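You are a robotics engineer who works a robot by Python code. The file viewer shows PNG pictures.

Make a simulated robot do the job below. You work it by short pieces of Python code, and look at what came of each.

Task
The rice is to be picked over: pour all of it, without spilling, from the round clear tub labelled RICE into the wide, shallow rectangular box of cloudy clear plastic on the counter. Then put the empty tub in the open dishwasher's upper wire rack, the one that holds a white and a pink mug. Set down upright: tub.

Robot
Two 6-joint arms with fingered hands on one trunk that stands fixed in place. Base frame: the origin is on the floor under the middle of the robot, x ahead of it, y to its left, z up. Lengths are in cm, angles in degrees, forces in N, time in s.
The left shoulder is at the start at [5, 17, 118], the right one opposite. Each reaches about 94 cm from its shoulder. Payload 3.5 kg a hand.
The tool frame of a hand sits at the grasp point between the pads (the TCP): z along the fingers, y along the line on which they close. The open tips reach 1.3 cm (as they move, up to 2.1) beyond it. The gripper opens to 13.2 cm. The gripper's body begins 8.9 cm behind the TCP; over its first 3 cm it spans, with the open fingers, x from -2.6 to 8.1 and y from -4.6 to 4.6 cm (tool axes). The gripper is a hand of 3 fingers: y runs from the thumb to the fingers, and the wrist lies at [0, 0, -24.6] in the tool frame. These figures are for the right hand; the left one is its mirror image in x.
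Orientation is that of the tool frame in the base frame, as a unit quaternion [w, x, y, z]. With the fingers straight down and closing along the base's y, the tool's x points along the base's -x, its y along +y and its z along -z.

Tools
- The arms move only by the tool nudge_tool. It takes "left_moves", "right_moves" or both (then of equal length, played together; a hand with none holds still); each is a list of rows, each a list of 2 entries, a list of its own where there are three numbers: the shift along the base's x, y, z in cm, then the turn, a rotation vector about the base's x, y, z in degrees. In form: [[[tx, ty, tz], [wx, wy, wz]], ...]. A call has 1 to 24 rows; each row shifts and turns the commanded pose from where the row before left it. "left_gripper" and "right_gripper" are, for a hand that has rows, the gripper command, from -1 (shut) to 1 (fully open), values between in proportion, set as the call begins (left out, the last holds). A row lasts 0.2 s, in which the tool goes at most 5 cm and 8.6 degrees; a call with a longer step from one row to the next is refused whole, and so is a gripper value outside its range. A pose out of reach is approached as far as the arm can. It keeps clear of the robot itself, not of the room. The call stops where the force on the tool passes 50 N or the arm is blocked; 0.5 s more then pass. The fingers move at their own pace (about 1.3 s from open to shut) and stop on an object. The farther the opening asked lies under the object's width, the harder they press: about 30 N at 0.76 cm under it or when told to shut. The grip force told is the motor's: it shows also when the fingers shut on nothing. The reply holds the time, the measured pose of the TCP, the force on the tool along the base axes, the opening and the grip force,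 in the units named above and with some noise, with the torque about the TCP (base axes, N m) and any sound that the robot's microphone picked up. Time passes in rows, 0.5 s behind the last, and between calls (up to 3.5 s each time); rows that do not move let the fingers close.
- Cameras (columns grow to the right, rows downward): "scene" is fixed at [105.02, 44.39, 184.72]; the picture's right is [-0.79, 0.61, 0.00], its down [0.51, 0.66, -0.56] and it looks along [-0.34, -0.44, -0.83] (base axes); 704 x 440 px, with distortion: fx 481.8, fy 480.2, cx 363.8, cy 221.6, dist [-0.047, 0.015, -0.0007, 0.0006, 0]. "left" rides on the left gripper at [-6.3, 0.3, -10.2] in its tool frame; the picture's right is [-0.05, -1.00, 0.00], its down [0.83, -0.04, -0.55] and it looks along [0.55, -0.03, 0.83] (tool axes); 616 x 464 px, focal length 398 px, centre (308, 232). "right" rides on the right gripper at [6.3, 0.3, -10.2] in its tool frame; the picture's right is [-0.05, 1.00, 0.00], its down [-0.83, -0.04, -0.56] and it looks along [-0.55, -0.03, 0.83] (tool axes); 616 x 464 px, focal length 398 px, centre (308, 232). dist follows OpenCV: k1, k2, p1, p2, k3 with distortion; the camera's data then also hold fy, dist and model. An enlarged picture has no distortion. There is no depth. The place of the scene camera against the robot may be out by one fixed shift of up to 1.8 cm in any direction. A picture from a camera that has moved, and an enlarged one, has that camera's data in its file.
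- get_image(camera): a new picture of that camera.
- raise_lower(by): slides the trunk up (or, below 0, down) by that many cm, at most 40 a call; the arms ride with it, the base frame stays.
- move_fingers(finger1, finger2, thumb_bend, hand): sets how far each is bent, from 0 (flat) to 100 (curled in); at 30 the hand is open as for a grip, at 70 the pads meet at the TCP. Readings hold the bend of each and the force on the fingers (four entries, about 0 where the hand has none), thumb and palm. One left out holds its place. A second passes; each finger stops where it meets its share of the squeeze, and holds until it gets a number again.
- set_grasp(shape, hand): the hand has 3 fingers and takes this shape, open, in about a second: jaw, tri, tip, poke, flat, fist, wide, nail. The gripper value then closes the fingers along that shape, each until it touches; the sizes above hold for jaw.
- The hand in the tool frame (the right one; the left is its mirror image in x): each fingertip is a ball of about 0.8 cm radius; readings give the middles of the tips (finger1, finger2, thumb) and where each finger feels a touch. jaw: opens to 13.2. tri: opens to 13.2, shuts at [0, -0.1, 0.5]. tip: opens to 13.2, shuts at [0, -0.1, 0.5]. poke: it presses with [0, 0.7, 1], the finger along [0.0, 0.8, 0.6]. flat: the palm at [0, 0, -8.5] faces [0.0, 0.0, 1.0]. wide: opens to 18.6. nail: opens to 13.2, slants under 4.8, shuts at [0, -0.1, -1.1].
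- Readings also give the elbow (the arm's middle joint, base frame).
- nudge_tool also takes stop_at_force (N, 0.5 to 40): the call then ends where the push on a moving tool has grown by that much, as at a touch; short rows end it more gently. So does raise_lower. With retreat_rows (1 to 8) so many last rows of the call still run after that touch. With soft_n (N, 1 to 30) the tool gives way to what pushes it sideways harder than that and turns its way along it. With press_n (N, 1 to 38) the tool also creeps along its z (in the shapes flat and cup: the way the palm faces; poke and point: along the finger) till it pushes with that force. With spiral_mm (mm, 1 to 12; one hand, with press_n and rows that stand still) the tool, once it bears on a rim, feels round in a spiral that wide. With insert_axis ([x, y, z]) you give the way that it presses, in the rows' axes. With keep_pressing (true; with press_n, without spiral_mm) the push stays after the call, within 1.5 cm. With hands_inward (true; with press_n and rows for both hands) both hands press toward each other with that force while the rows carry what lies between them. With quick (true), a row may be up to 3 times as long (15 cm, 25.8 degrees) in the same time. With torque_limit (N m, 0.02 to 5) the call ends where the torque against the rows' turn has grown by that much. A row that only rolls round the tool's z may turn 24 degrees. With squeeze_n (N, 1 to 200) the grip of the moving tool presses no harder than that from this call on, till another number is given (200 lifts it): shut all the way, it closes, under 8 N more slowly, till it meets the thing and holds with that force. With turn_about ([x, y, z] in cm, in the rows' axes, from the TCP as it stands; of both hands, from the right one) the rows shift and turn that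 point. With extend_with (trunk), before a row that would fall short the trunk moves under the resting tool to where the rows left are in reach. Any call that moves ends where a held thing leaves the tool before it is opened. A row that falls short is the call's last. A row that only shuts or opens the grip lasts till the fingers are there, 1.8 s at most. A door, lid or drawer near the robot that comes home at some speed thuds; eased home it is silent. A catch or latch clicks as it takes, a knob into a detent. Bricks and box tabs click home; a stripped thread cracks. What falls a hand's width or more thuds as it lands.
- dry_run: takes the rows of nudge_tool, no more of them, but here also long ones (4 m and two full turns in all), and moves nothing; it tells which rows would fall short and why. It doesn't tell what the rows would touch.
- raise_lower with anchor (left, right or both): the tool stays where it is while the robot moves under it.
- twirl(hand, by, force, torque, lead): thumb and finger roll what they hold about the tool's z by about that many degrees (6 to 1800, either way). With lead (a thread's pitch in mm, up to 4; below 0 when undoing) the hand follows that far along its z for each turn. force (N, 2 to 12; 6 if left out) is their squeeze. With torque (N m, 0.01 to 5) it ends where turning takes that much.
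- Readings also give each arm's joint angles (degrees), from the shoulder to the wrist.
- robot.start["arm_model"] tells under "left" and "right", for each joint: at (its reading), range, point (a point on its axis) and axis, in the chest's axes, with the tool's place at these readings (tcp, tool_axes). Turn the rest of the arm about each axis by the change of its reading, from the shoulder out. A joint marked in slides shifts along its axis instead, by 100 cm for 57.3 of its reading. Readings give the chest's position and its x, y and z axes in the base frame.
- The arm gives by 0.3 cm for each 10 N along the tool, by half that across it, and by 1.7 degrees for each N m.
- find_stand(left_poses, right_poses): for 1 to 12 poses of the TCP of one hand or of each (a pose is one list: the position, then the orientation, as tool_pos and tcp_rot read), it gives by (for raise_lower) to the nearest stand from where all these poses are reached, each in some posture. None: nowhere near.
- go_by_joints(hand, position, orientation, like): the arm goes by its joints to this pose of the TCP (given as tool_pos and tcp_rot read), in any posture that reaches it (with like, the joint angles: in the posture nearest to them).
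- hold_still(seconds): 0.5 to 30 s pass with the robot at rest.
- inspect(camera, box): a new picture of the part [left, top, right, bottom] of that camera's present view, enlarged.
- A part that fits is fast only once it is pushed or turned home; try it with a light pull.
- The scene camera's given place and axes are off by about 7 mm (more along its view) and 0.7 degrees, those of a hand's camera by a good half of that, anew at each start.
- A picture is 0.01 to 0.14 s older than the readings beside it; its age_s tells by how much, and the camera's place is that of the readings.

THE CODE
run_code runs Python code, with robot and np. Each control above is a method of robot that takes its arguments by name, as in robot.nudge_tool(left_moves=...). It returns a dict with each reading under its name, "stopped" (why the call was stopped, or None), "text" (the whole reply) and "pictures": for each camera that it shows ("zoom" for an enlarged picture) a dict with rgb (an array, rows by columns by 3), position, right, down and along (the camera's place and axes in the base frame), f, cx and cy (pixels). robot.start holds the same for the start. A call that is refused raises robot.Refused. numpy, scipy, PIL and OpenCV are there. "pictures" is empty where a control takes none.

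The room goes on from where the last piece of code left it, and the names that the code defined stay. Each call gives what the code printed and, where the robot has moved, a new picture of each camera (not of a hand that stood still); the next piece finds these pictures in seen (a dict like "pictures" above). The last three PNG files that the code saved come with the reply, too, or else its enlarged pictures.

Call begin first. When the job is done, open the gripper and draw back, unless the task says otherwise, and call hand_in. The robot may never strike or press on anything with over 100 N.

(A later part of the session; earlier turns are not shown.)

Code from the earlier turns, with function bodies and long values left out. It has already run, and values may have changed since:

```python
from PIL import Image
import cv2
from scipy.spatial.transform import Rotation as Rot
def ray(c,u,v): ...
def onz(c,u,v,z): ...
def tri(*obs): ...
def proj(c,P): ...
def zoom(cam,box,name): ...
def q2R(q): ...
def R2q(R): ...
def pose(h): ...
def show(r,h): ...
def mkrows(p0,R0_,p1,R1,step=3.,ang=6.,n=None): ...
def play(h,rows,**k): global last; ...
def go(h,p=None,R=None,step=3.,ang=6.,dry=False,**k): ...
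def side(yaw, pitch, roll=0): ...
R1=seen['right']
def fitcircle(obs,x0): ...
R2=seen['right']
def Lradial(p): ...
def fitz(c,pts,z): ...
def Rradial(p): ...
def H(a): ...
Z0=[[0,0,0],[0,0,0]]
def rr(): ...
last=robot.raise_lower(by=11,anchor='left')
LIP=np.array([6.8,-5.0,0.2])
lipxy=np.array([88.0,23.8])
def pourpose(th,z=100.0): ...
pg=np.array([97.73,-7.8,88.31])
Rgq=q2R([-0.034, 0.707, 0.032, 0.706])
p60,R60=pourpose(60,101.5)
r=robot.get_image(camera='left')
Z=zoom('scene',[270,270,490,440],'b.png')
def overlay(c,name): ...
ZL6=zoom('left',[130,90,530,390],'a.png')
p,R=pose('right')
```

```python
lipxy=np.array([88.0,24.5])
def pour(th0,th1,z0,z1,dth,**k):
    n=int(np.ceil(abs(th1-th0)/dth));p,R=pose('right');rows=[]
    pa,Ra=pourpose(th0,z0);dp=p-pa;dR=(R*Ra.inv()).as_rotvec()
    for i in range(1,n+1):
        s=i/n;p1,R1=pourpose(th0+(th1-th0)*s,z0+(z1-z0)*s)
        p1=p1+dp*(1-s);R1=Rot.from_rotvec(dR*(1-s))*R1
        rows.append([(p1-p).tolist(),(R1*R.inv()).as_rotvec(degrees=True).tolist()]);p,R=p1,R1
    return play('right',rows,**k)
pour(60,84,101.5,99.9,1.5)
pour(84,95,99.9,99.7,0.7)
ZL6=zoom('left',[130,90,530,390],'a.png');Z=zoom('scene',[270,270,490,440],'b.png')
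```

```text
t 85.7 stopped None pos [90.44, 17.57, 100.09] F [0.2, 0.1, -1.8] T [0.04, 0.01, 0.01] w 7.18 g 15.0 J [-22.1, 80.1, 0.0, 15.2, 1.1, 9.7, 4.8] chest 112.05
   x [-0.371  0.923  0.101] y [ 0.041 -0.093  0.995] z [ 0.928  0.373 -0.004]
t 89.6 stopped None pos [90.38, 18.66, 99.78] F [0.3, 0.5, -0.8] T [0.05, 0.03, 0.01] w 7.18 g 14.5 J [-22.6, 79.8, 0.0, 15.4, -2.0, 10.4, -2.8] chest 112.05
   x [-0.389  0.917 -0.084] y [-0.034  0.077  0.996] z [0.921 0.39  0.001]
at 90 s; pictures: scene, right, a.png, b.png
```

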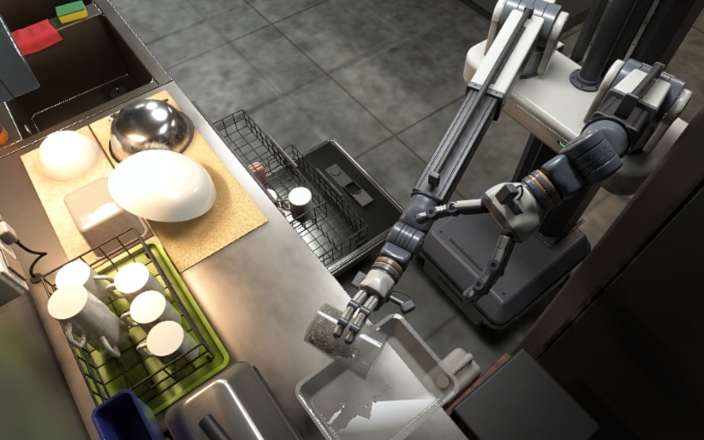

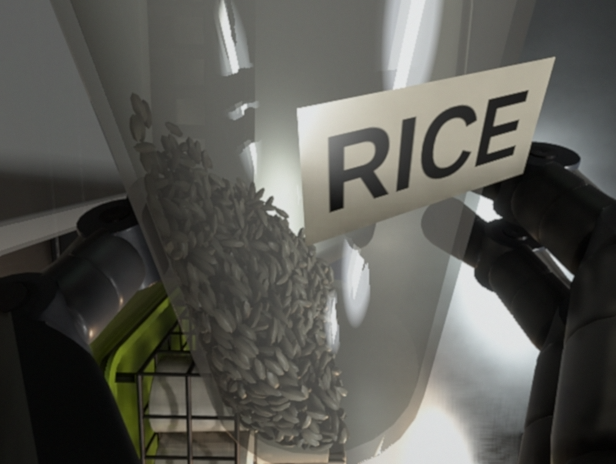

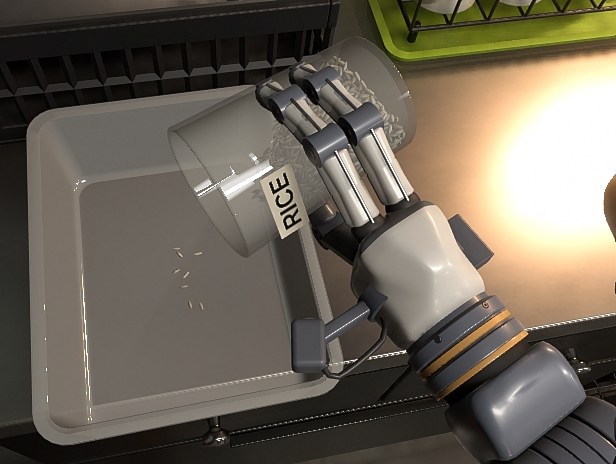

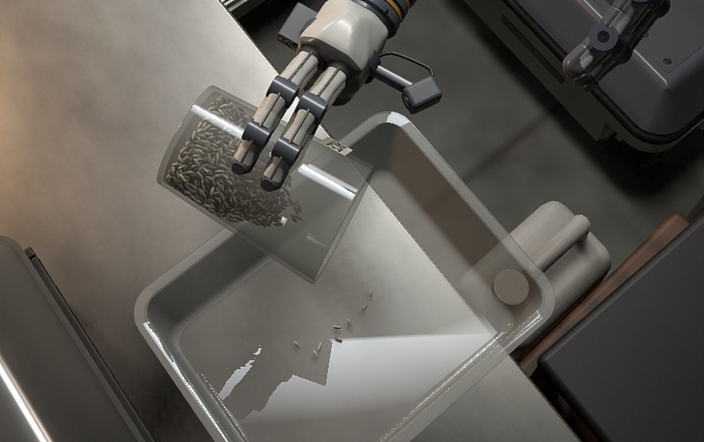

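```python
pour(95,112,99.7,99.6,0.5)
rr()
ZL6=zoom('left',[130,90,530,390],'a.png');Z=zoom('scene',[270,270,490,440],'b.png')
```

```text
t 98.1 stopped None pos [89.63, 20.37, 99.37] F [0.9, 0.3, -1.7] T [0.02, 0.02, -0.01] w 7.18 g 14.7 J [-23.9, 79.5, 0.0, 15.4, 0.0, 10.5, -22.4] chest 112.05
   x [-0.376  0.845 -0.382] y [-0.153  0.35   0.924] z [ 0.914  0.406 -0.002]
right_finger forces: [8.0, 7.8, 0.0, 0.0, 16.6, 0.1]
right_fingertips: [[1.19, 4.09, 0.52], [-1.18, 4.01, 0.53], [-0.08, -5.05, 0.46]]
right_touch: [[1.14, 3.62, 0.54], [-1.05, 3.56, 0.52], [0.01, -4.39, 0.48]]
at 99 s; pictures: scene, right, a.png, b.png
```

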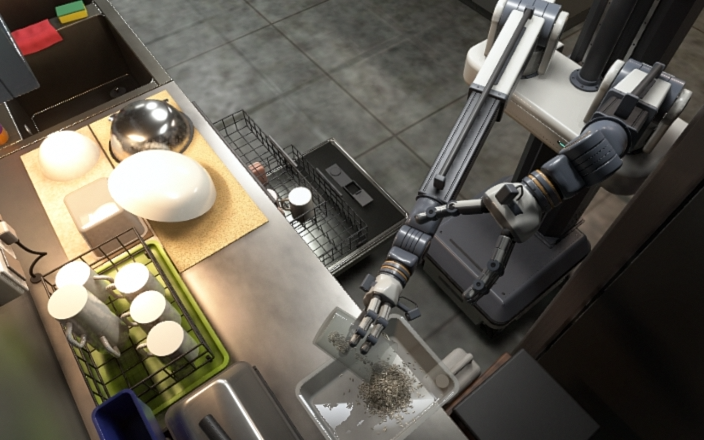

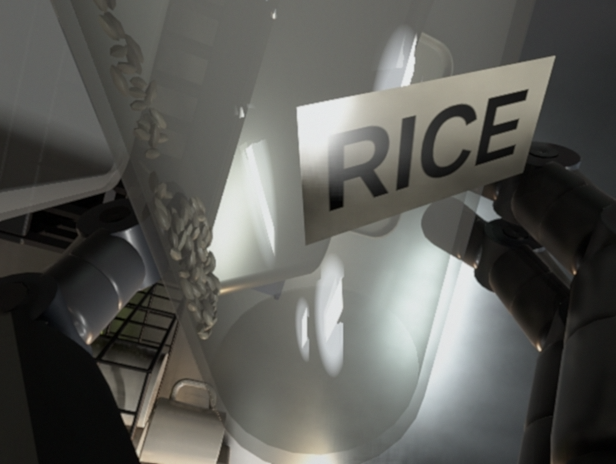

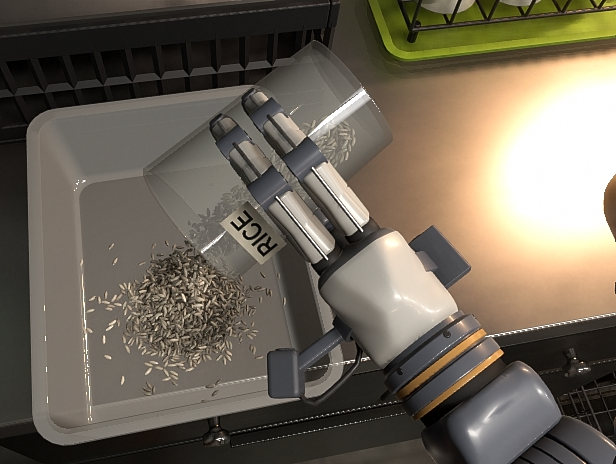

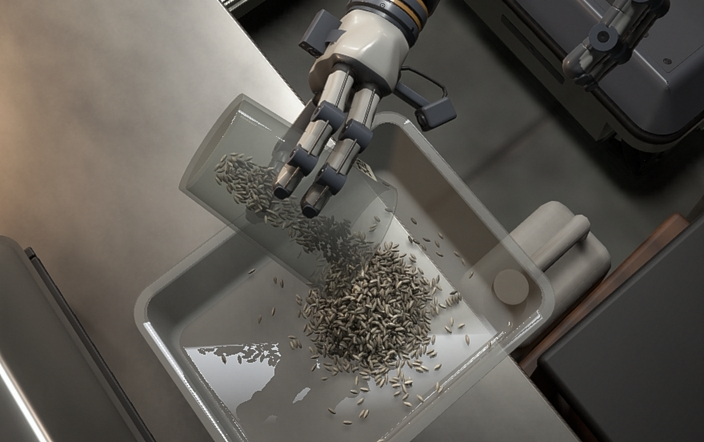

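```python
pour(112,124,99.6,100.0,0.5)
pour(124,140,100.0,100.6,1.0)
last=robot.hold_still(seconds=2)
ZL6=zoom('left',[130,90,530,390],'a.png');Z=zoom('scene',[290,290,460,420],'b.png')
```

```text
t 106.0 stopped None pos [89.04, 21.9, 99.94] F [0.4, -0.2, -0.2] T [-0.01, 0.01, 0.04] w 7.18 g 15.3 J [-24.8, 80.0, 0.0, 15.4, 0.1, 10.1, -33.8] chest 112.05
   x [-0.349  0.755 -0.555] y [-0.232  0.505  0.832] z [ 0.908  0.419 -0.002]
t 109.8 stopped None pos [88.1, 24.06, 100.62] F [0.1, 0.0, 0.1] T [0.02, -0.01, -0.03] w 7.18 g 15.2 J [-26.3, 80.5, 0.0, 15.3, 1.1, 9.7, -50.9] chest 112.05
   x [-0.281  0.582 -0.763] y [-0.338  0.684  0.647] z [0.898 0.44  0.005]
at 112 s; pictures: scene, right, a.png, b.png
```

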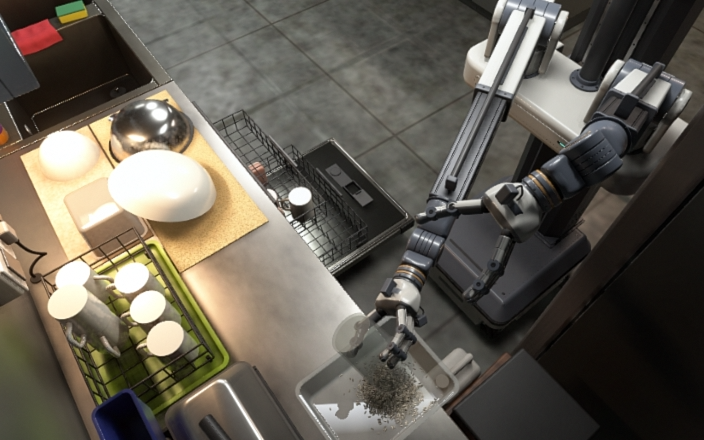

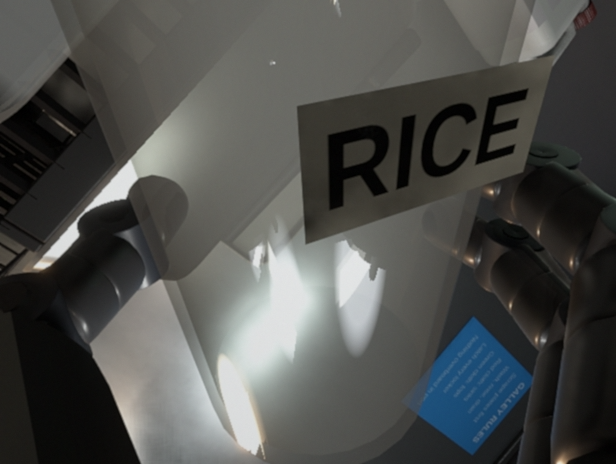

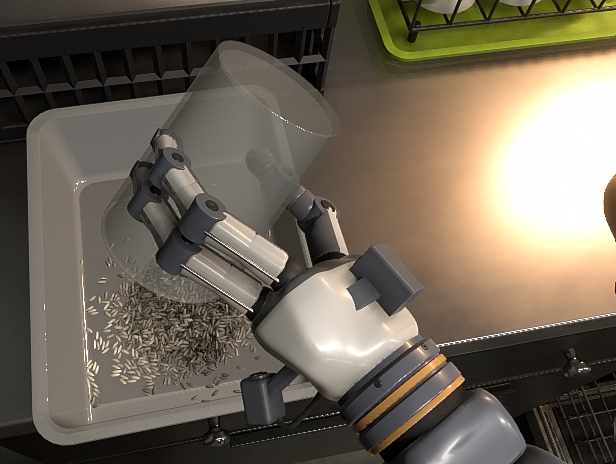

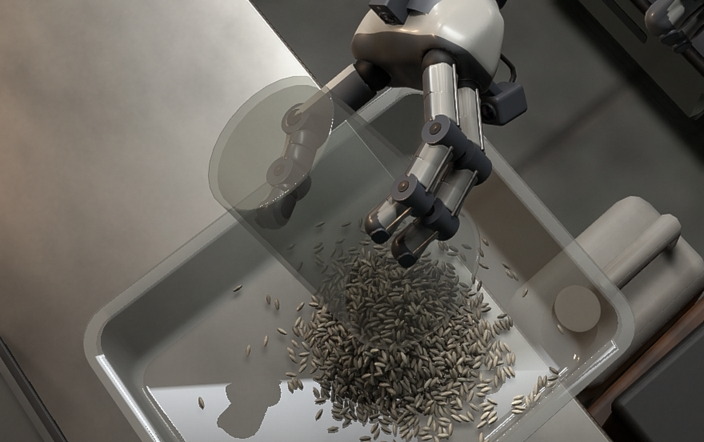

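```python
Zs=zoom('right',[390,305,550,464],'c.png');Image.fromarray(Zs['rgb'][::-1,::-1]).save('c.png')
pour(140,100,100.6,102,3)
pour(100,40,102,102.5,4)
p,R=pose('right')
go('right',p,side(Rradial(p),0,0),ang=4)
ZL6=zoom('left',[130,60,560,390],'a.png');Z=zoom('scene',[270,270,490,440],'b.png')
```

```text
t 115.2 stopped None pos [90.16, 19.01, 101.99] F [-0.3, 0.2, -1.1] T [-0.04, 0.03, 0.0] w 7.18 g 14.6 J [-22.8, 81.7, 0.0, 15.1, -1.6, 8.2, -8.8] chest 112.05
   x [-0.384  0.905 -0.183] y [-0.07   0.17   0.983] z [ 0.921  0.39  -0.002]
t 118.7 stopped None pos [90.53, 16.56, 102.59] F [0.1, 0.9, -0.5] T [-0.01, -0.01, 0.02] w 7.18 g 15.6 J [-21.4, 82.0, 0.0, 14.8, 0.0, 8.3, 50.2] chest 112.05
   x [-0.236  0.595  0.768] y [ 0.28  -0.715  0.64 ] z [0.931 0.366 0.002]
t 121.0 stopped None pos [90.55, 16.73, 102.58] F [-0.2, -0.4, -0.9] T [0.01, 0.0, -0.01] w 7.18 g 15.0 J [-21.6, 82.1, 0.0, 14.9, 1.2, 7.9, 88.8] chest 112.05
   x [-0.  0.  1.] y [ 0.364 -0.931  0.   ] z [ 0.931  0.364 -0.   ]
at 121 s; pictures: scene, right, c.png, a.png, b.png
```

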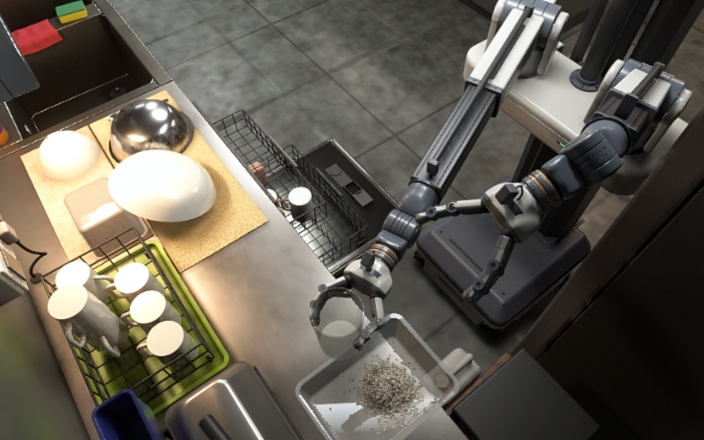

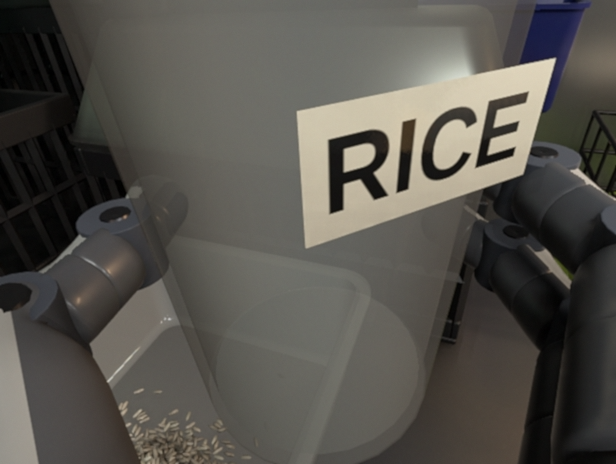

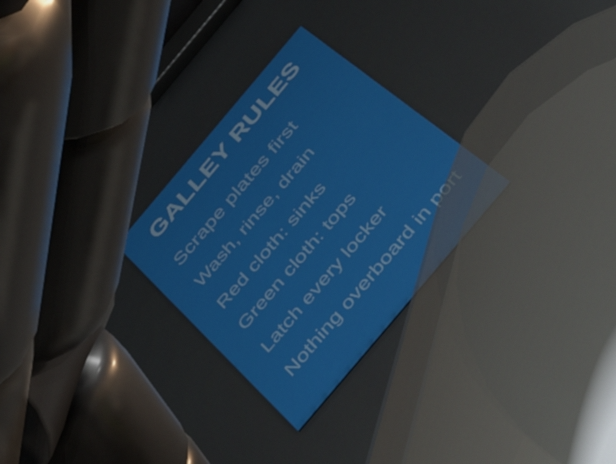

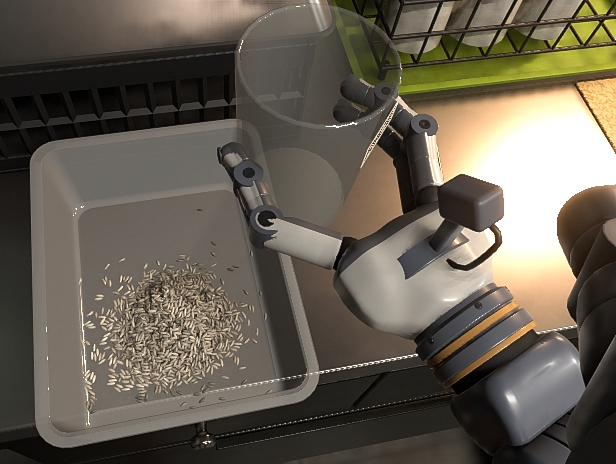

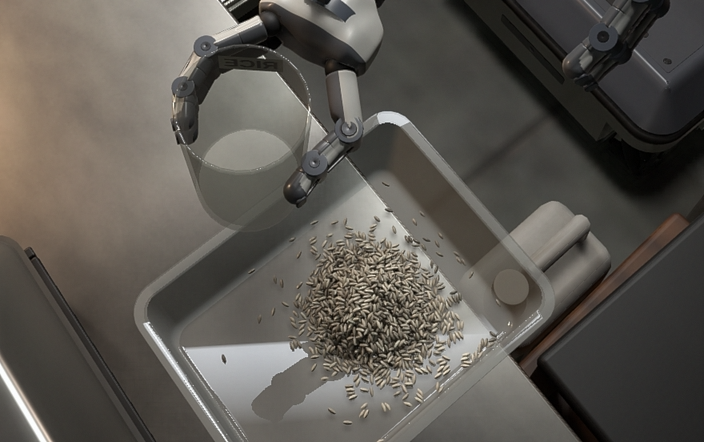

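```python
P=np.array([87.5,-8.0]);hd=Rradial(P);hv=H(hd)
go('right',np.r_[P,102.5],side(hd,0),step=1.5,ang=3)
last=robot.raise_lower(by=-11,anchor='left');show(last,'right')
go('right',np.r_[P,89.5],side(hd,0),step=0.5)
go('right',np.r_[P,87.6],side(hd,0),step=0.12,stop_at_force=2.5)
last=robot.hold_still(seconds=1);show(last,'right');rr()
```

```text
t 125.0 stopped None pos [87.7, -8.06, 102.44] F [0.6, -0.5, -1.2] T [0.03, 0.01, -0.02] w 7.18 g 15.3 J [-6.1, 81.0, 0.0, 9.8, -2.1, 8.8, 92.1] chest 112.05
   x [0.006 0.    1.   ] y [ 0.113 -0.994 -0.   ] z [ 0.994  0.113 -0.006]
t 127.2 stopped None pos [87.52, -7.99, 91.67] F [-0.4, -0.8, -0.9] T [0.03, 0.0, -0.01] w 7.18 g 14.6 J [-6.1, 80.9, 0.0, 9.8, -2.1, 8.9, 92.0] chest 101.14
   x [0.003 0.    1.   ] y [ 0.113 -0.994 -0.   ] z [ 0.994  0.113 -0.003]
t 128.7 stopped None pos [87.61, -7.88, 89.38] F [-0.8, -0.3, -0.6] T [0.0, -0.03, 0.0] w 7.18 g 14.6 J [-6.4, 78.7, 0.0, 10.0, 2.4, 11.5, 87.9] chest 101.14
   x [ 0.    -0.006  1.   ] y [ 0.102 -0.995 -0.006] z [0.995 0.102 0.   ]
t 131.4 stopped stopped in row 11 (right hand): the force on the tool changed by as much as was asked; the commanded pose now lies on the row's line, as far along as the tool got pos [87.45, -8.16, 88.36] F [0.6, 0.7, 0.5] T [0.01, 0.02, 0.03] w 7.18 g 14.8 J [-6.0, 77.6, 0.0, 10.1, -2.0, 12.8, 91.9] chest 101.14
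   x [-0.006 -0.     1.   ] y [ 0.113 -0.994  0.   ] z [0.994 0.113 0.006]
t 132.4 stopped None pos [87.44, -8.15, 88.37] F [-0.4, -0.6, 0.1] T [0.01, -0.01, 0.02] w 7.18 g 14.5 J [-6.0, 77.6, 0.0, 10.1, -2.0, 12.8, 91.9] chest 101.14
   x [-0.006 -0.     1.   ] y [ 0.11  -0.994  0.   ] z [0.994 0.11  0.006]
right_mean force: [0.21, -0.24, -0.22]
right_finger forces: [8.3, 8.1, 0.0, 0.0, 16.0, 0.0]
right_fingertips: [[1.19, 4.09, 0.52], [-1.22, 3.96, 0.47], [-0.08, -5.05, 0.46]]
right_touch: [[1.24, 3.58, 0.46], [-1.06, 3.54, 0.51], [0.01, -4.39, 0.48]]
at 132 s; pictures: scene, right
```

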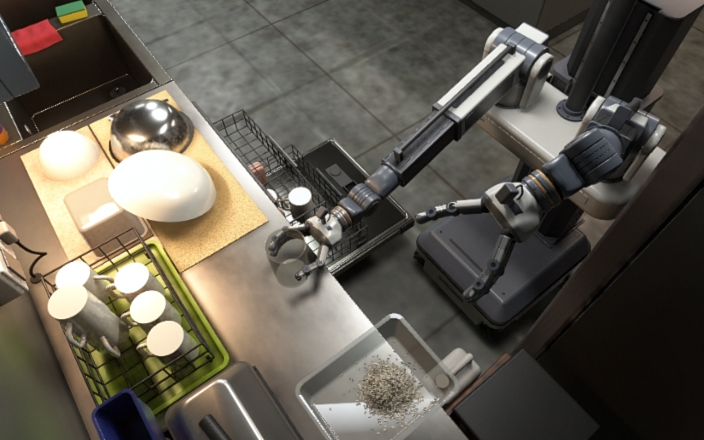

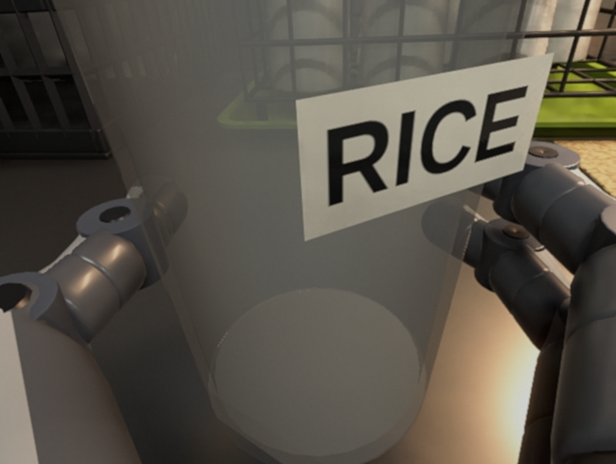

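```python
pset,Rset=pose('right')
play('right',[Z0]*4,right_gripper=0.45)
play('right',[Z0]*4,right_gripper=1)
p,R=pose('right')
go('right',np.r_[p[:2]-hv*9,89.5],R,step=0.8)
r=robot.get_image(camera='right');R6=r['pictures']['right'];Image.fromarray(R6['rgb']).save('a.png')
p,R=pose('right');h2=Rradial(p)
go('right',np.r_[p[:2],101],side(h2,45),dry=True)
go('right',np.r_[p[:2],101],side(h2,45),step=1,ang=2.5)
```

```text
t 134.4 stopped None pos [87.49, -8.12, 88.34] F [0.4, 0.2, 0.5] T [0.0, 0.03, -0.02] w 9.53 g 0.0 J [-6.0, 77.5, 0.0, 10.1, -1.9, 12.9, 91.8] chest 101.14
   x [-0.006 -0.     1.   ] y [ 0.113 -0.994  0.   ] z [0.994 0.113 0.006]
t 136.0 stopped None pos [87.49, -8.12, 88.33] F [-0.1, -0.6, 0.4] T [0.0, -0.02, -0.01] w 13.18 g 0.2 J [-6.0, 77.5, 0.0, 10.1, -1.9, 12.9, 91.8] chest 101.14
   x [-0.006 -0.     1.   ] y [ 0.113 -0.994  0.   ] z [0.994 0.113 0.006]
t 138.9 stopped None pos [78.62, -9.02, 89.55] F [0.1, 0.2, -0.2] T [0.01, -0.01, 0.01] w 13.18 g 0.0 J [-6.1, 76.7, 0.0, 5.0, -1.5, 13.6, 91.4] chest 101.14
   x [-0.004  0.001  1.   ] y [ 0.114 -0.993  0.002] z [0.993 0.114 0.004]
every row is in reach
right fingertips at the last pose, as now bent (base frame): [[80.5, -16.2, 101.6], [78.8, -16.4, 99.9], [78.0, -1.5, 100.8]]
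t 143.2 stopped None pos [78.45, -9.08, 101.07] F [0.6, 0.8, 0.8] T [0.02, -0.01, 0.0] w 13.18 g 0.0 J [-6.2, 107.1, 0.0, 9.7, -0.3, -62.1, 89.9] chest 101.14
   x [0.704 0.082 0.705] y [ 0.11  -0.994  0.005] z [ 0.701  0.075 -0.709]
at 143 s; pictures: scene, right, a.png
```

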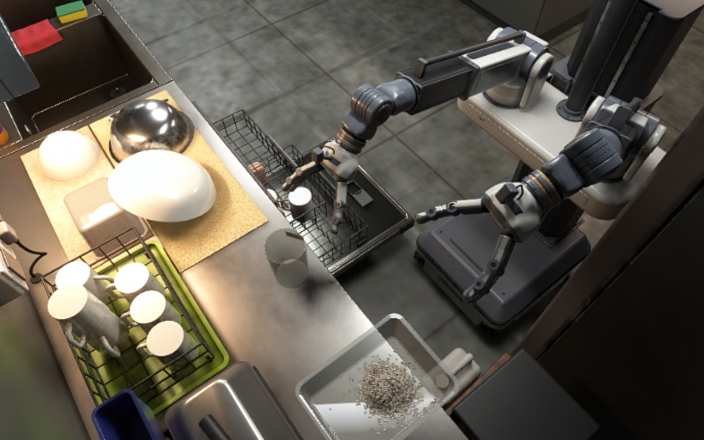

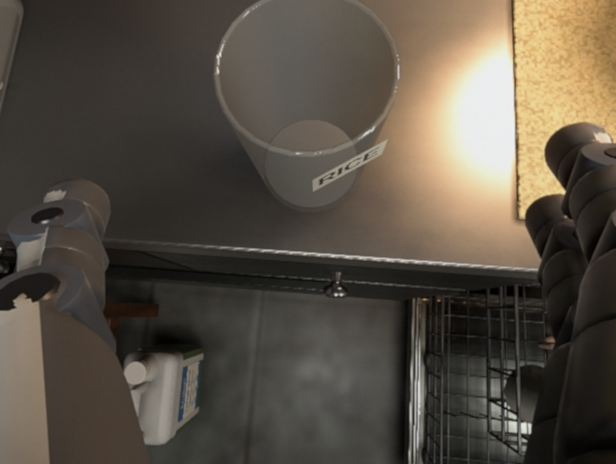

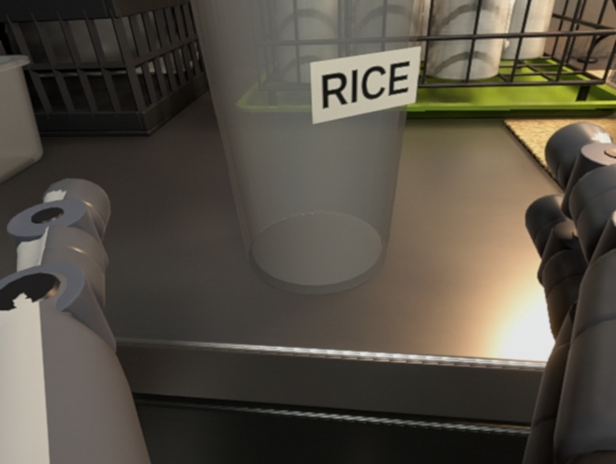

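```python
R7=seen['right']
a=[(215,75),(222,40),(245,10),(372,10),(395,45),(399,72),(385,115),(350,146),(305,156),(262,146),(230,115)]
c=fitz(R7,a,95.1);print(c,fitz(R6,[(250,258),(272,285),(318,295),(362,285),(386,258)],82.05), pset+Rset.apply([0,-0.43,0.2]))
C=c[:2];hd=Rradial(C);hv=H(hd)
G=np.r_[C-hv*0.45,92.3];RG=side(hd,45)
go('right',G,RG,dry=True)
go('right',G-RG.apply([0,0,7]),RG,step=1)
go('right',G,RG,step=0.5,stop_at_force=3)
Z=zoom('scene',[220,190,380,300],'b.png')
ZL6=zoom('left',[380,60,616,260],'a.png')
```

```text
[87.48 -8.28  4.53] [87.33 -8.2   3.98] [87.59141773 -7.70058741 88.37099552]
every row is in reach
right fingertips at the last pose, as now bent (base frame): [[89.1, -15.5, 92.8], [87.4, -15.7, 91.1], [86.7, -0.8, 92.0]]
t 144.8 stopped None pos [82.08, -8.7, 97.15] F [0.7, 0.4, 0.0] T [-0.02, -0.01, 0.01] w 13.18 g 0.1 J [-6.2, 102.8, 0.0, 11.1, -0.5, -57.6, 90.6] chest 101.14
   x [0.701 0.072 0.71 ] y [ 0.101 -0.995  0.001] z [ 0.706  0.071 -0.704]
t 148.0 stopped None pos [86.97, -8.22, 92.16] F [0.5, 0.4, 0.3] T [0.0, 0.03, -0.02] w 13.18 g 0.1 J [-6.0, 97.6, 0.0, 13.5, 0.5, -52.9, 89.7] chest 101.14
   x [0.708 0.073 0.702] y [ 0.108 -0.994 -0.005] z [ 0.698  0.08  -0.712]
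at 148 s; pictures: scene, right, b.png, a.png
```

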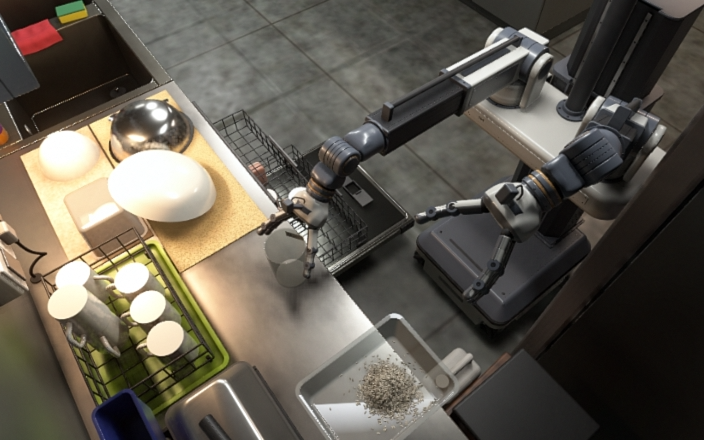

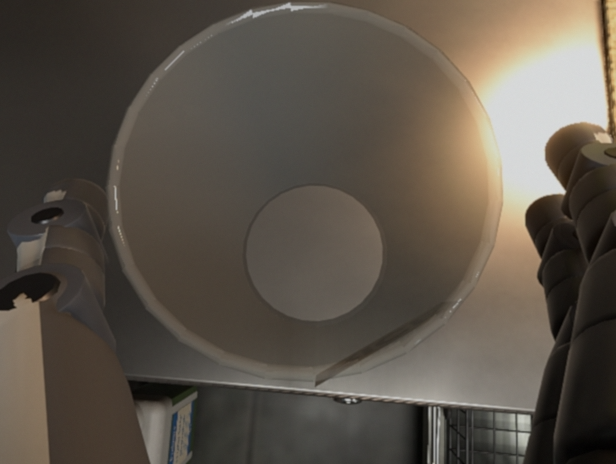

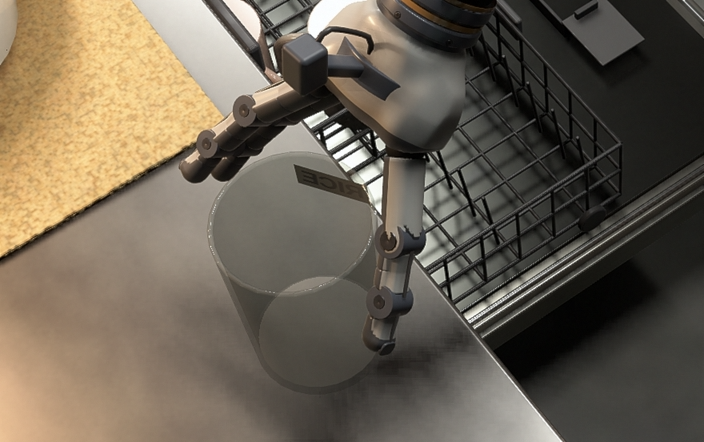

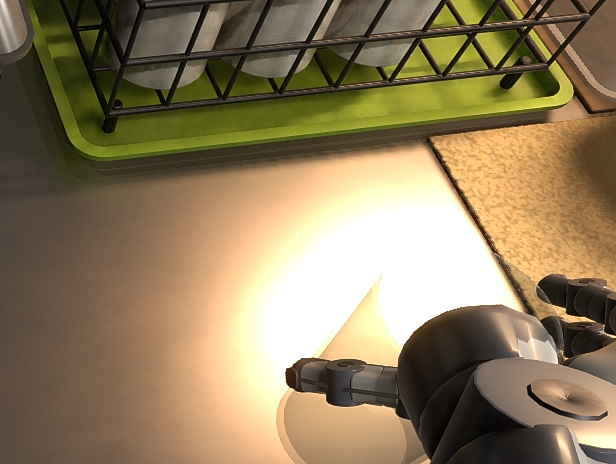

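```python
R8=seen['right']
rim8=[(107,200),(122,125),(165,60),(230,15),(310,2),(400,27),(470,90),(502,180),(485,270),(430,340),(320,382),(215,360),(140,295)]
bot8=[(246,252),(265,204),(315,185),(363,204),(383,252),(363,301),(315,321),(265,301)]
print(fitz(R8,rim8,95.1),fitz(R8,bot8,82.6))
play('right',[Z0]*4,right_gripper=0.55,squeeze_n=10)
play('right',[Z0]*10,right_gripper=-1,squeeze_n=10);rr()
pg2,Rg2=pose('right')
r=robot.get_image(camera='right');R9=r['pictures']['right'];Image.fromarray(R9['rgb']).save('a.png')
go('right',pg2+[0,0,3],Rg2,step=0.5)
last=robot.hold_still(seconds=1);rr()
Z=zoom('scene',[220,190,380,300],'b.png')
```

```text
[87.4  -8.2   4.56] [87.42 -8.16  3.72]
t 150.0 stopped None pos [86.99, -8.22, 92.17] F [0.0, -0.1, 0.5] T [0.02, 0.01, 0.01] w 10.15 g 0.1 J [-6.0, 97.6, 0.0, 13.5, 0.5, -52.9, 89.8] chest 101.14
   x [0.708 0.073 0.702] y [ 0.108 -0.994 -0.005] z [ 0.698  0.08  -0.712]
t 153.4 stopped None pos [86.99, -8.23, 92.17] F [-0.1, -0.5, 0.0] T [0.0, 0.02, -0.01] w 7.55 g 9.8 J [-6.0, 97.6, 0.0, 13.5, 0.5, -52.9, 89.8] chest 101.14
   x [0.708 0.073 0.702] y [ 0.108 -0.994 -0.005] z [ 0.698  0.08  -0.712]
right_mean force: [-0.01, -0.03, -0.03]
right_finger forces: [4.8, 5.2, 0.0, 0.1, 9.7, 0.1]
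right_fingertips: [[1.16, 4.36, 0.49], [-1.2, 4.51, 0.43], [0.03, -5.1, 0.46]]
right_touch: [[1.12, 3.8, 0.59], [-1.17, 3.98, 0.56], [0.12, -4.41, 0.39]]
t 154.9 stopped None pos [87.15, -8.32, 95.45] F [0.3, -0.2, -0.4] T [0.02, 0.0, -0.03] w 7.55 g 9.9 J [-5.9, 100.3, 0.0, 13.8, 0.5, -55.6, 89.7] chest 101.14
   x [0.708 0.073 0.702] y [ 0.108 -0.994 -0.005] z [ 0.698  0.08  -0.712]
right_mean force: [0.21, 0.1, -0.82]
right_finger forces: [4.7, 5.2, 0.0, 0.0, 9.8, 0.1]
right_fingertips: [[1.16, 4.36, 0.49], [-1.2, 4.51, 0.43], [0.03, -5.1, 0.46]]
right_touch: [[1.15, 3.88, 0.5], [-1.18, 3.91, 0.51], [0.16, -4.4, 0.4]]
at 156 s; pictures: scene, right, a.png, b.png
```

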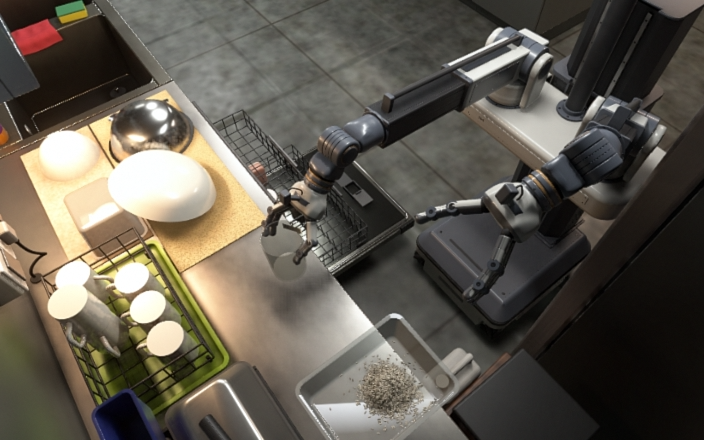

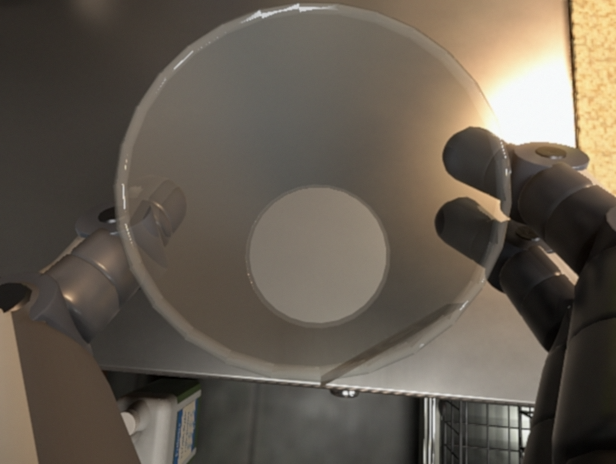

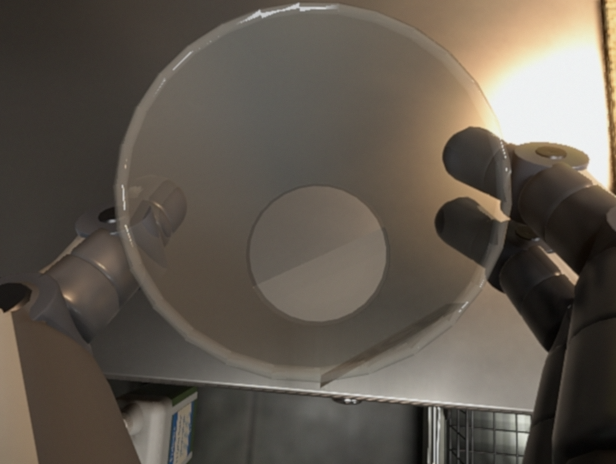

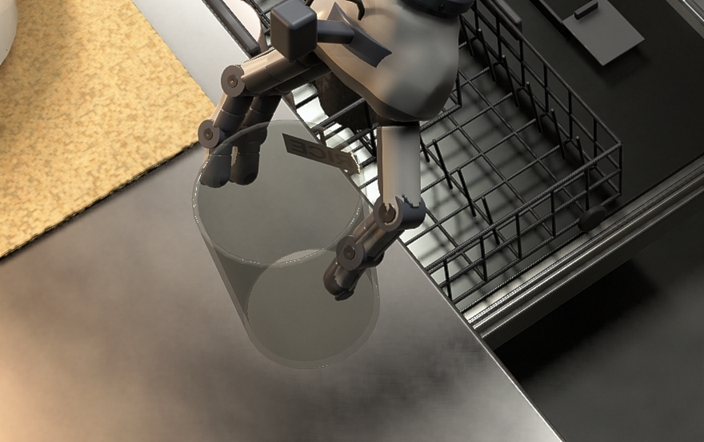

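```python
BOT=Rg2.inv().apply(np.array([87.42,-8.35,82.05])-pg2);print(BOT)
def Rh(h): return Rot.from_euler('z',h-6.2,degrees=True)*Rg2
go('right',[87,-8.3,98],Rg2,step=1)
go('right',[69,-14,98],Rh(0),step=2)
go('right',[66,-58,97],Rh(-15),dry=True)
go('right',[66,-58,97],Rh(-15),step=2)
go('right',[67,-58,64],Rh(-15),dry=True)
go('right',[66.5,-58,84],Rh(-15),step=1.2,stop_at_force=4)
Z=zoom('scene',[180,70,360,240],'b.png')
```

```text
[-6.81263461  0.21995953  7.4935524 ]
t 157.0 stopped None pos [86.89, -8.18, 97.89] F [-0.3, 0.8, -0.9] T [0.05, -0.02, 0.01] w 7.55 g 10.2 J [-5.9, 102.4, 0.0, 14.0, 0.5, -57.7, 89.7] chest 101.14
   x [0.708 0.073 0.702] y [ 0.108 -0.994 -0.005] z [ 0.698  0.08  -0.712]
t 159.5 stopped None pos [69.06, -13.98, 97.85] F [0.2, -0.3, -1.1] T [-0.02, -0.01, -0.03] w 7.55 g 10.0 J [-3.5, 107.1, 0.0, 3.9, -2.7, -62.5, 93.8] chest 101.14
   x [ 0.71  -0.002  0.704] y [ 0.002 -1.    -0.004] z [ 0.704  0.004 -0.71 ]
every row is in reach
right fingertips at the last pose, as now bent (base frame): [[66.0, -62.6, 97.6], [64.4, -62.3, 95.9], [67.7, -53.2, 96.8]]
t 165.4 stopped None pos [66.16, -58.21, 97.09] F [0.3, -1.3, -2.0] T [0.02, -0.01, -0.01] w 7.55 g 10.5 J [39.5, 103.2, 0.0, 9.8, 19.1, -62.4, 63.3] chest 101.14
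   x [ 0.683 -0.19   0.705] y [-0.264 -0.964 -0.004] z [ 0.681 -0.184 -0.709]
every row is in reach
right fingertips at the last pose, as now bent (base frame): [[66.9, -62.4, 64.4], [65.2, -62.0, 62.7], [68.5, -52.9, 63.7]]
t 171.1 stopped None pos [66.53, -57.8, 83.82] F [-0.1, 1.0, -1.4] T [-0.03, 0.0, 0.0] w 7.55 g 10.3 J [39.0, 90.4, 0.0, 9.0, 21.9, -50.9, 58.2] chest 101.12
   x [ 0.693 -0.188  0.696] y [-0.257 -0.967 -0.006] z [ 0.674 -0.175 -0.718]
at 171 s; pictures: scene, right, b.png
```

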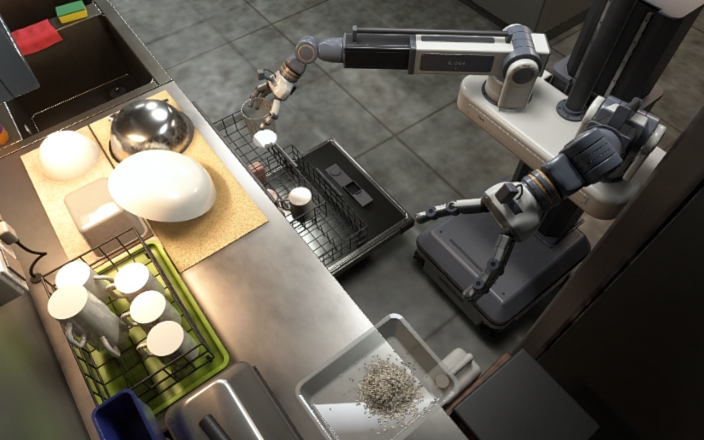

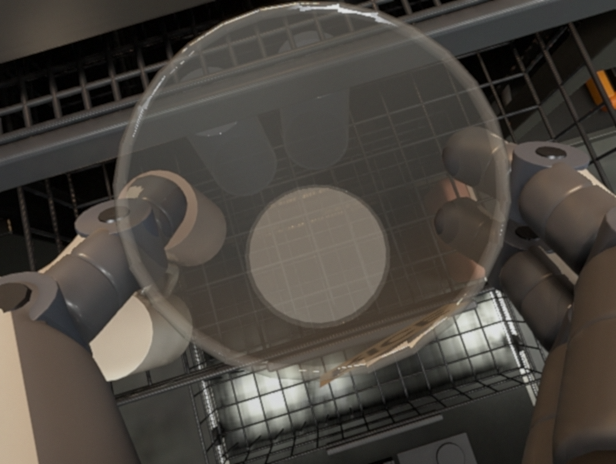

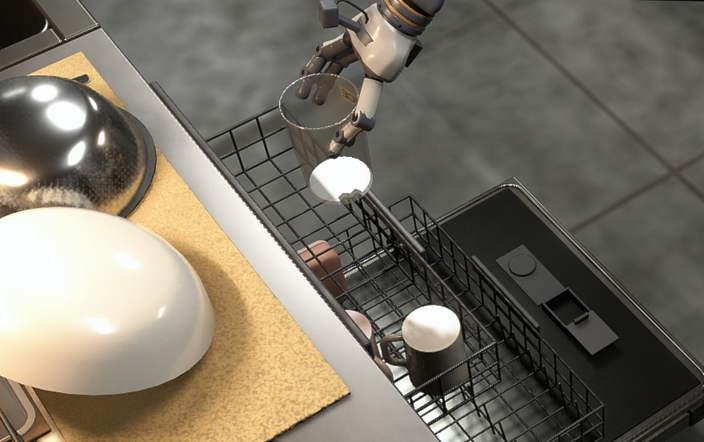

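```python
R10=seen['right']
ZW=zoom('right',[170,90,470,370],'a.png')
def rect(c,z,x0=56,x1=82,y0=-76,y1=-44,s=22,enh=True):
    xs=np.arange(x1,x0,-1/s);ys=np.arange(y1,y0,-1/s)
    X,Y=np.meshgrid(xs,ys,indexing='ij')
    uv=proj(c,np.c_[X.ravel(),Y.ravel(),np.full(X.size,z)]).reshape(X.shape+(2,)).astype(np.float32)
    im=cv2.remap(np.ascontiguousarray(c['rgb']),uv[...,0],uv[...,1],cv2.INTER_CUBIC)
    if enh:
        g=cv2.cvtColor(im,cv2.COLOR_RGB2GRAY).astype(np.float32)
        g=cv2.GaussianBlur(g,(0,0),1.5);d=g-cv2.GaussianBlur(g,(0,0),9)
        d=d/(np.sqrt(cv2.GaussianBlur(d*d,(0,0),25))+0.5)
        im=cv2.cvtColor(np.clip(110+45*d,0,255).astype(np.uint8),cv2.COLOR_GRAY2RGB)
    for x in range(int(x0)+2,int(x1),2):
        v=int((x1-x)*s);cv2.line(im,(0,v),(12,v),(255,255,0),1);cv2.putText(im,str(x),(14,v+4),0,0.4,(255,255,0),1)
    for y in range(int(y0)+2,int(y1),2):
        u=int((y1-y)*s);cv2.line(im,(u,0),(u,12),(255,255,0),1);cv2.putText(im,str(y),(u-14,24),0,0.4,(255,255,0),1)
    return im
Image.fromarray(rect(ZW,54)).save('a.png')
Image.fromarray(rect(R1,54)).save('b.png')
Image.fromarray(rect(R2,54)).save('c.png')
```

```text
at 171 s; pictures: a.png, b.png, c.png
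```

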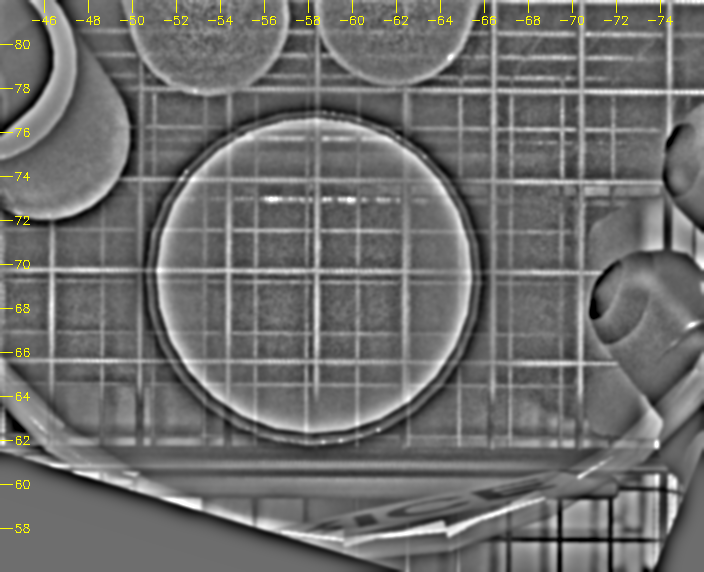

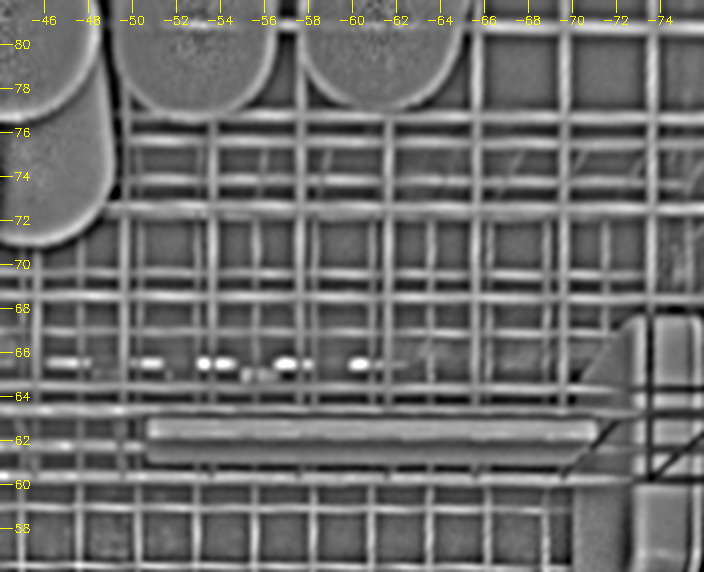

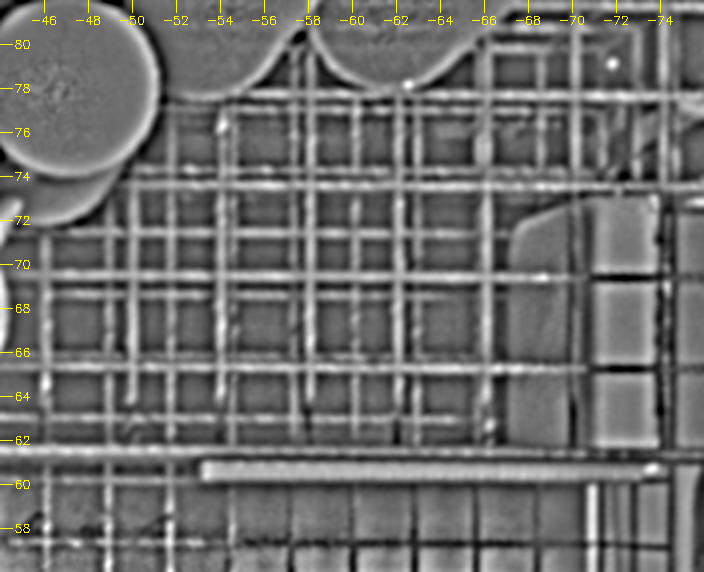

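```python
RP=Rh(-12)
def tcp_for(b): return np.array(b,float)-RP.apply(BOT)
go('right',tcp_for([67.6,-64.4,73.5]),RP,step=1,ang=2)
go('right',tcp_for([67.6,-64.4,53]),RP,dry=True)
go('right',tcp_for([67.6,-64.4,57.5]),RP,step=0.5,stop_at_force=2.5)
p,R=pose('right');print('bottom',p+R.apply(BOT))
ZW=zoom('right',[170,90,470,370],'a.png')
Image.fromarray(rect(ZW,54,y0=-80,y1=-48)).save('a.png')
Z=zoom('scene',[190,70,330,220],'b.png')
```

```text
t 172.9 stopped None pos [67.09, -64.12, 83.75] F [0.4, 0.0, -0.1] T [-0.01, -0.02, 0.04] w 7.55 g 10.2 J [44.0, 90.1, 0.0, 11.7, 27.7, -53.4, 48.8] chest 101.12
   x [ 0.696 -0.147  0.703] y [-0.209 -0.978  0.002] z [ 0.687 -0.149 -0.711]
every row is in reach
right fingertips at the last pose, as now bent (base frame): [[67.5, -68.7, 63.6], [65.8, -68.5, 61.9], [68.6, -59.3, 62.9]]
t 180.3 stopped None pos [67.1, -64.05, 67.43] F [0.0, 0.0, -0.4] T [0.0, 0.03, 0.02] w 7.55 g 10.7 J [44.0, 75.5, 0.0, 12.9, 35.2, -40.9, 38.4] chest 101.12
   x [ 0.69  -0.157  0.706] y [-0.215 -0.977 -0.007] z [ 0.691 -0.147 -0.708]
bottom [ 67.52619692 -64.29632556  57.31212572]
at 180 s; pictures: scene, right, a.png, b.png
```

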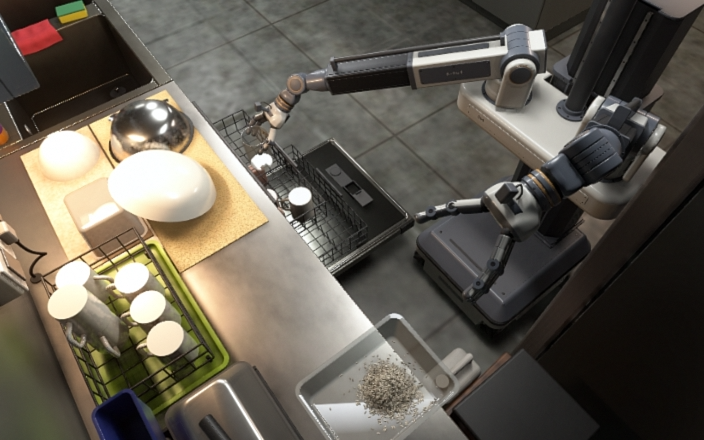

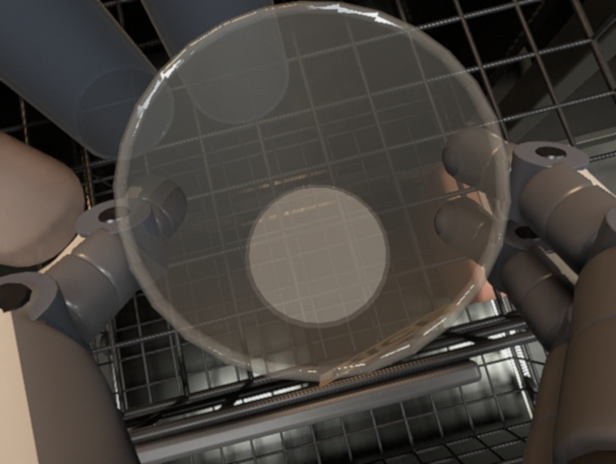

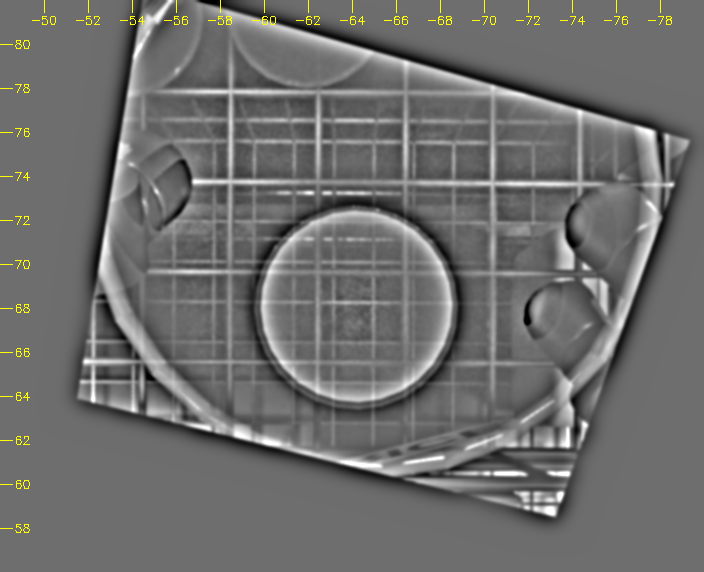

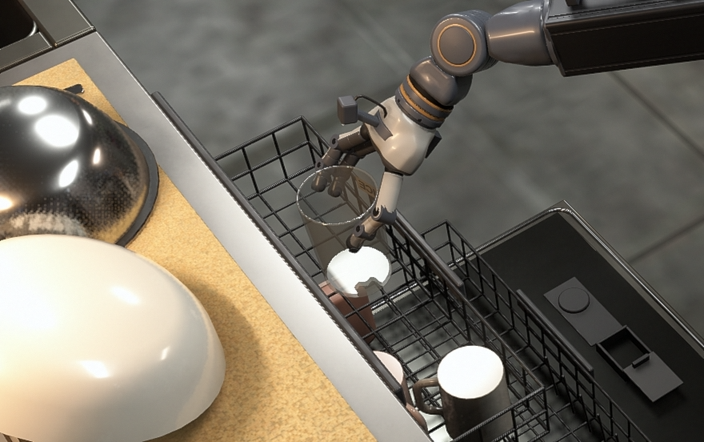

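```python
go('right',tcp_for([67.6,-64.4,55.3]),RP,step=0.3,stop_at_force=2.5)
if not last['stopped']:
    go('right',tcp_for([67.6,-64.4,53.0]),RP,step=0.1,stop_at_force=2.5)
last=robot.hold_still(seconds=1.5);show(last,'right');rr()
p,R=pose('right');print('bottom',p+R.apply(BOT))
Z=zoom('scene',[190,70,330,220],'b.png')
```

```text
t 182.2 stopped None pos [67.33, -64.15, 65.45] F [1.2, 0.7, -1.1] T [0.0, 0.04, 0.0] w 7.55 g 10.3 J [44.0, 74.1, 0.0, 13.5, 35.3, -40.4, 37.3] chest 101.12
   x [ 0.703 -0.146  0.696] y [-0.2   -0.98  -0.004] z [ 0.683 -0.137 -0.718]
t 187.2 stopped stopped in row 22 (right hand): the force on the tool changed by as much as was asked; the commanded pose now lies on the row's line, as far along as the tool got pos [67.18, -64.18, 63.68] F [-0.3, 0.4, 0.1] T [-0.04, -0.01, 0.03] w 7.57 g 9.7 J [44.0, 72.4, 0.0, 13.7, 37.2, -38.6, 35.6] chest 101.12
   x [ 0.694 -0.152  0.704] y [-0.208 -0.978 -0.006] z [ 0.689 -0.142 -0.71 ]
t 188.7 stopped None pos [67.18, -64.18, 63.68] F [-0.3, -0.9, -0.2] T [-0.02, -0.02, -0.02] w 7.57 g 9.9 J [44.0, 72.4, 0.0, 13.7, 37.2, -38.6, 35.6] chest 101.12
   x [ 0.694 -0.152  0.704] y [-0.208 -0.978 -0.006] z [ 0.689 -0.142 -0.71 ]
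right_mean force: [-0.1, -0.15, -0.14]
right_finger forces: [4.8, 5.1, 0.0, 0.0, 9.9, 0.1]
right_fingertips: [[1.16, 4.36, 0.49], [-1.2, 4.51, 0.43], [0.03, -5.1, 0.46]]
right_touch: [[1.09, 3.73, 0.48], [-1.23, 3.85, 0.45], [0.1, -4.39, 0.34]]
bottom [ 67.57359103 -64.42453236  53.56076139]
at 189 s; pictures: scene, right, b.png
```

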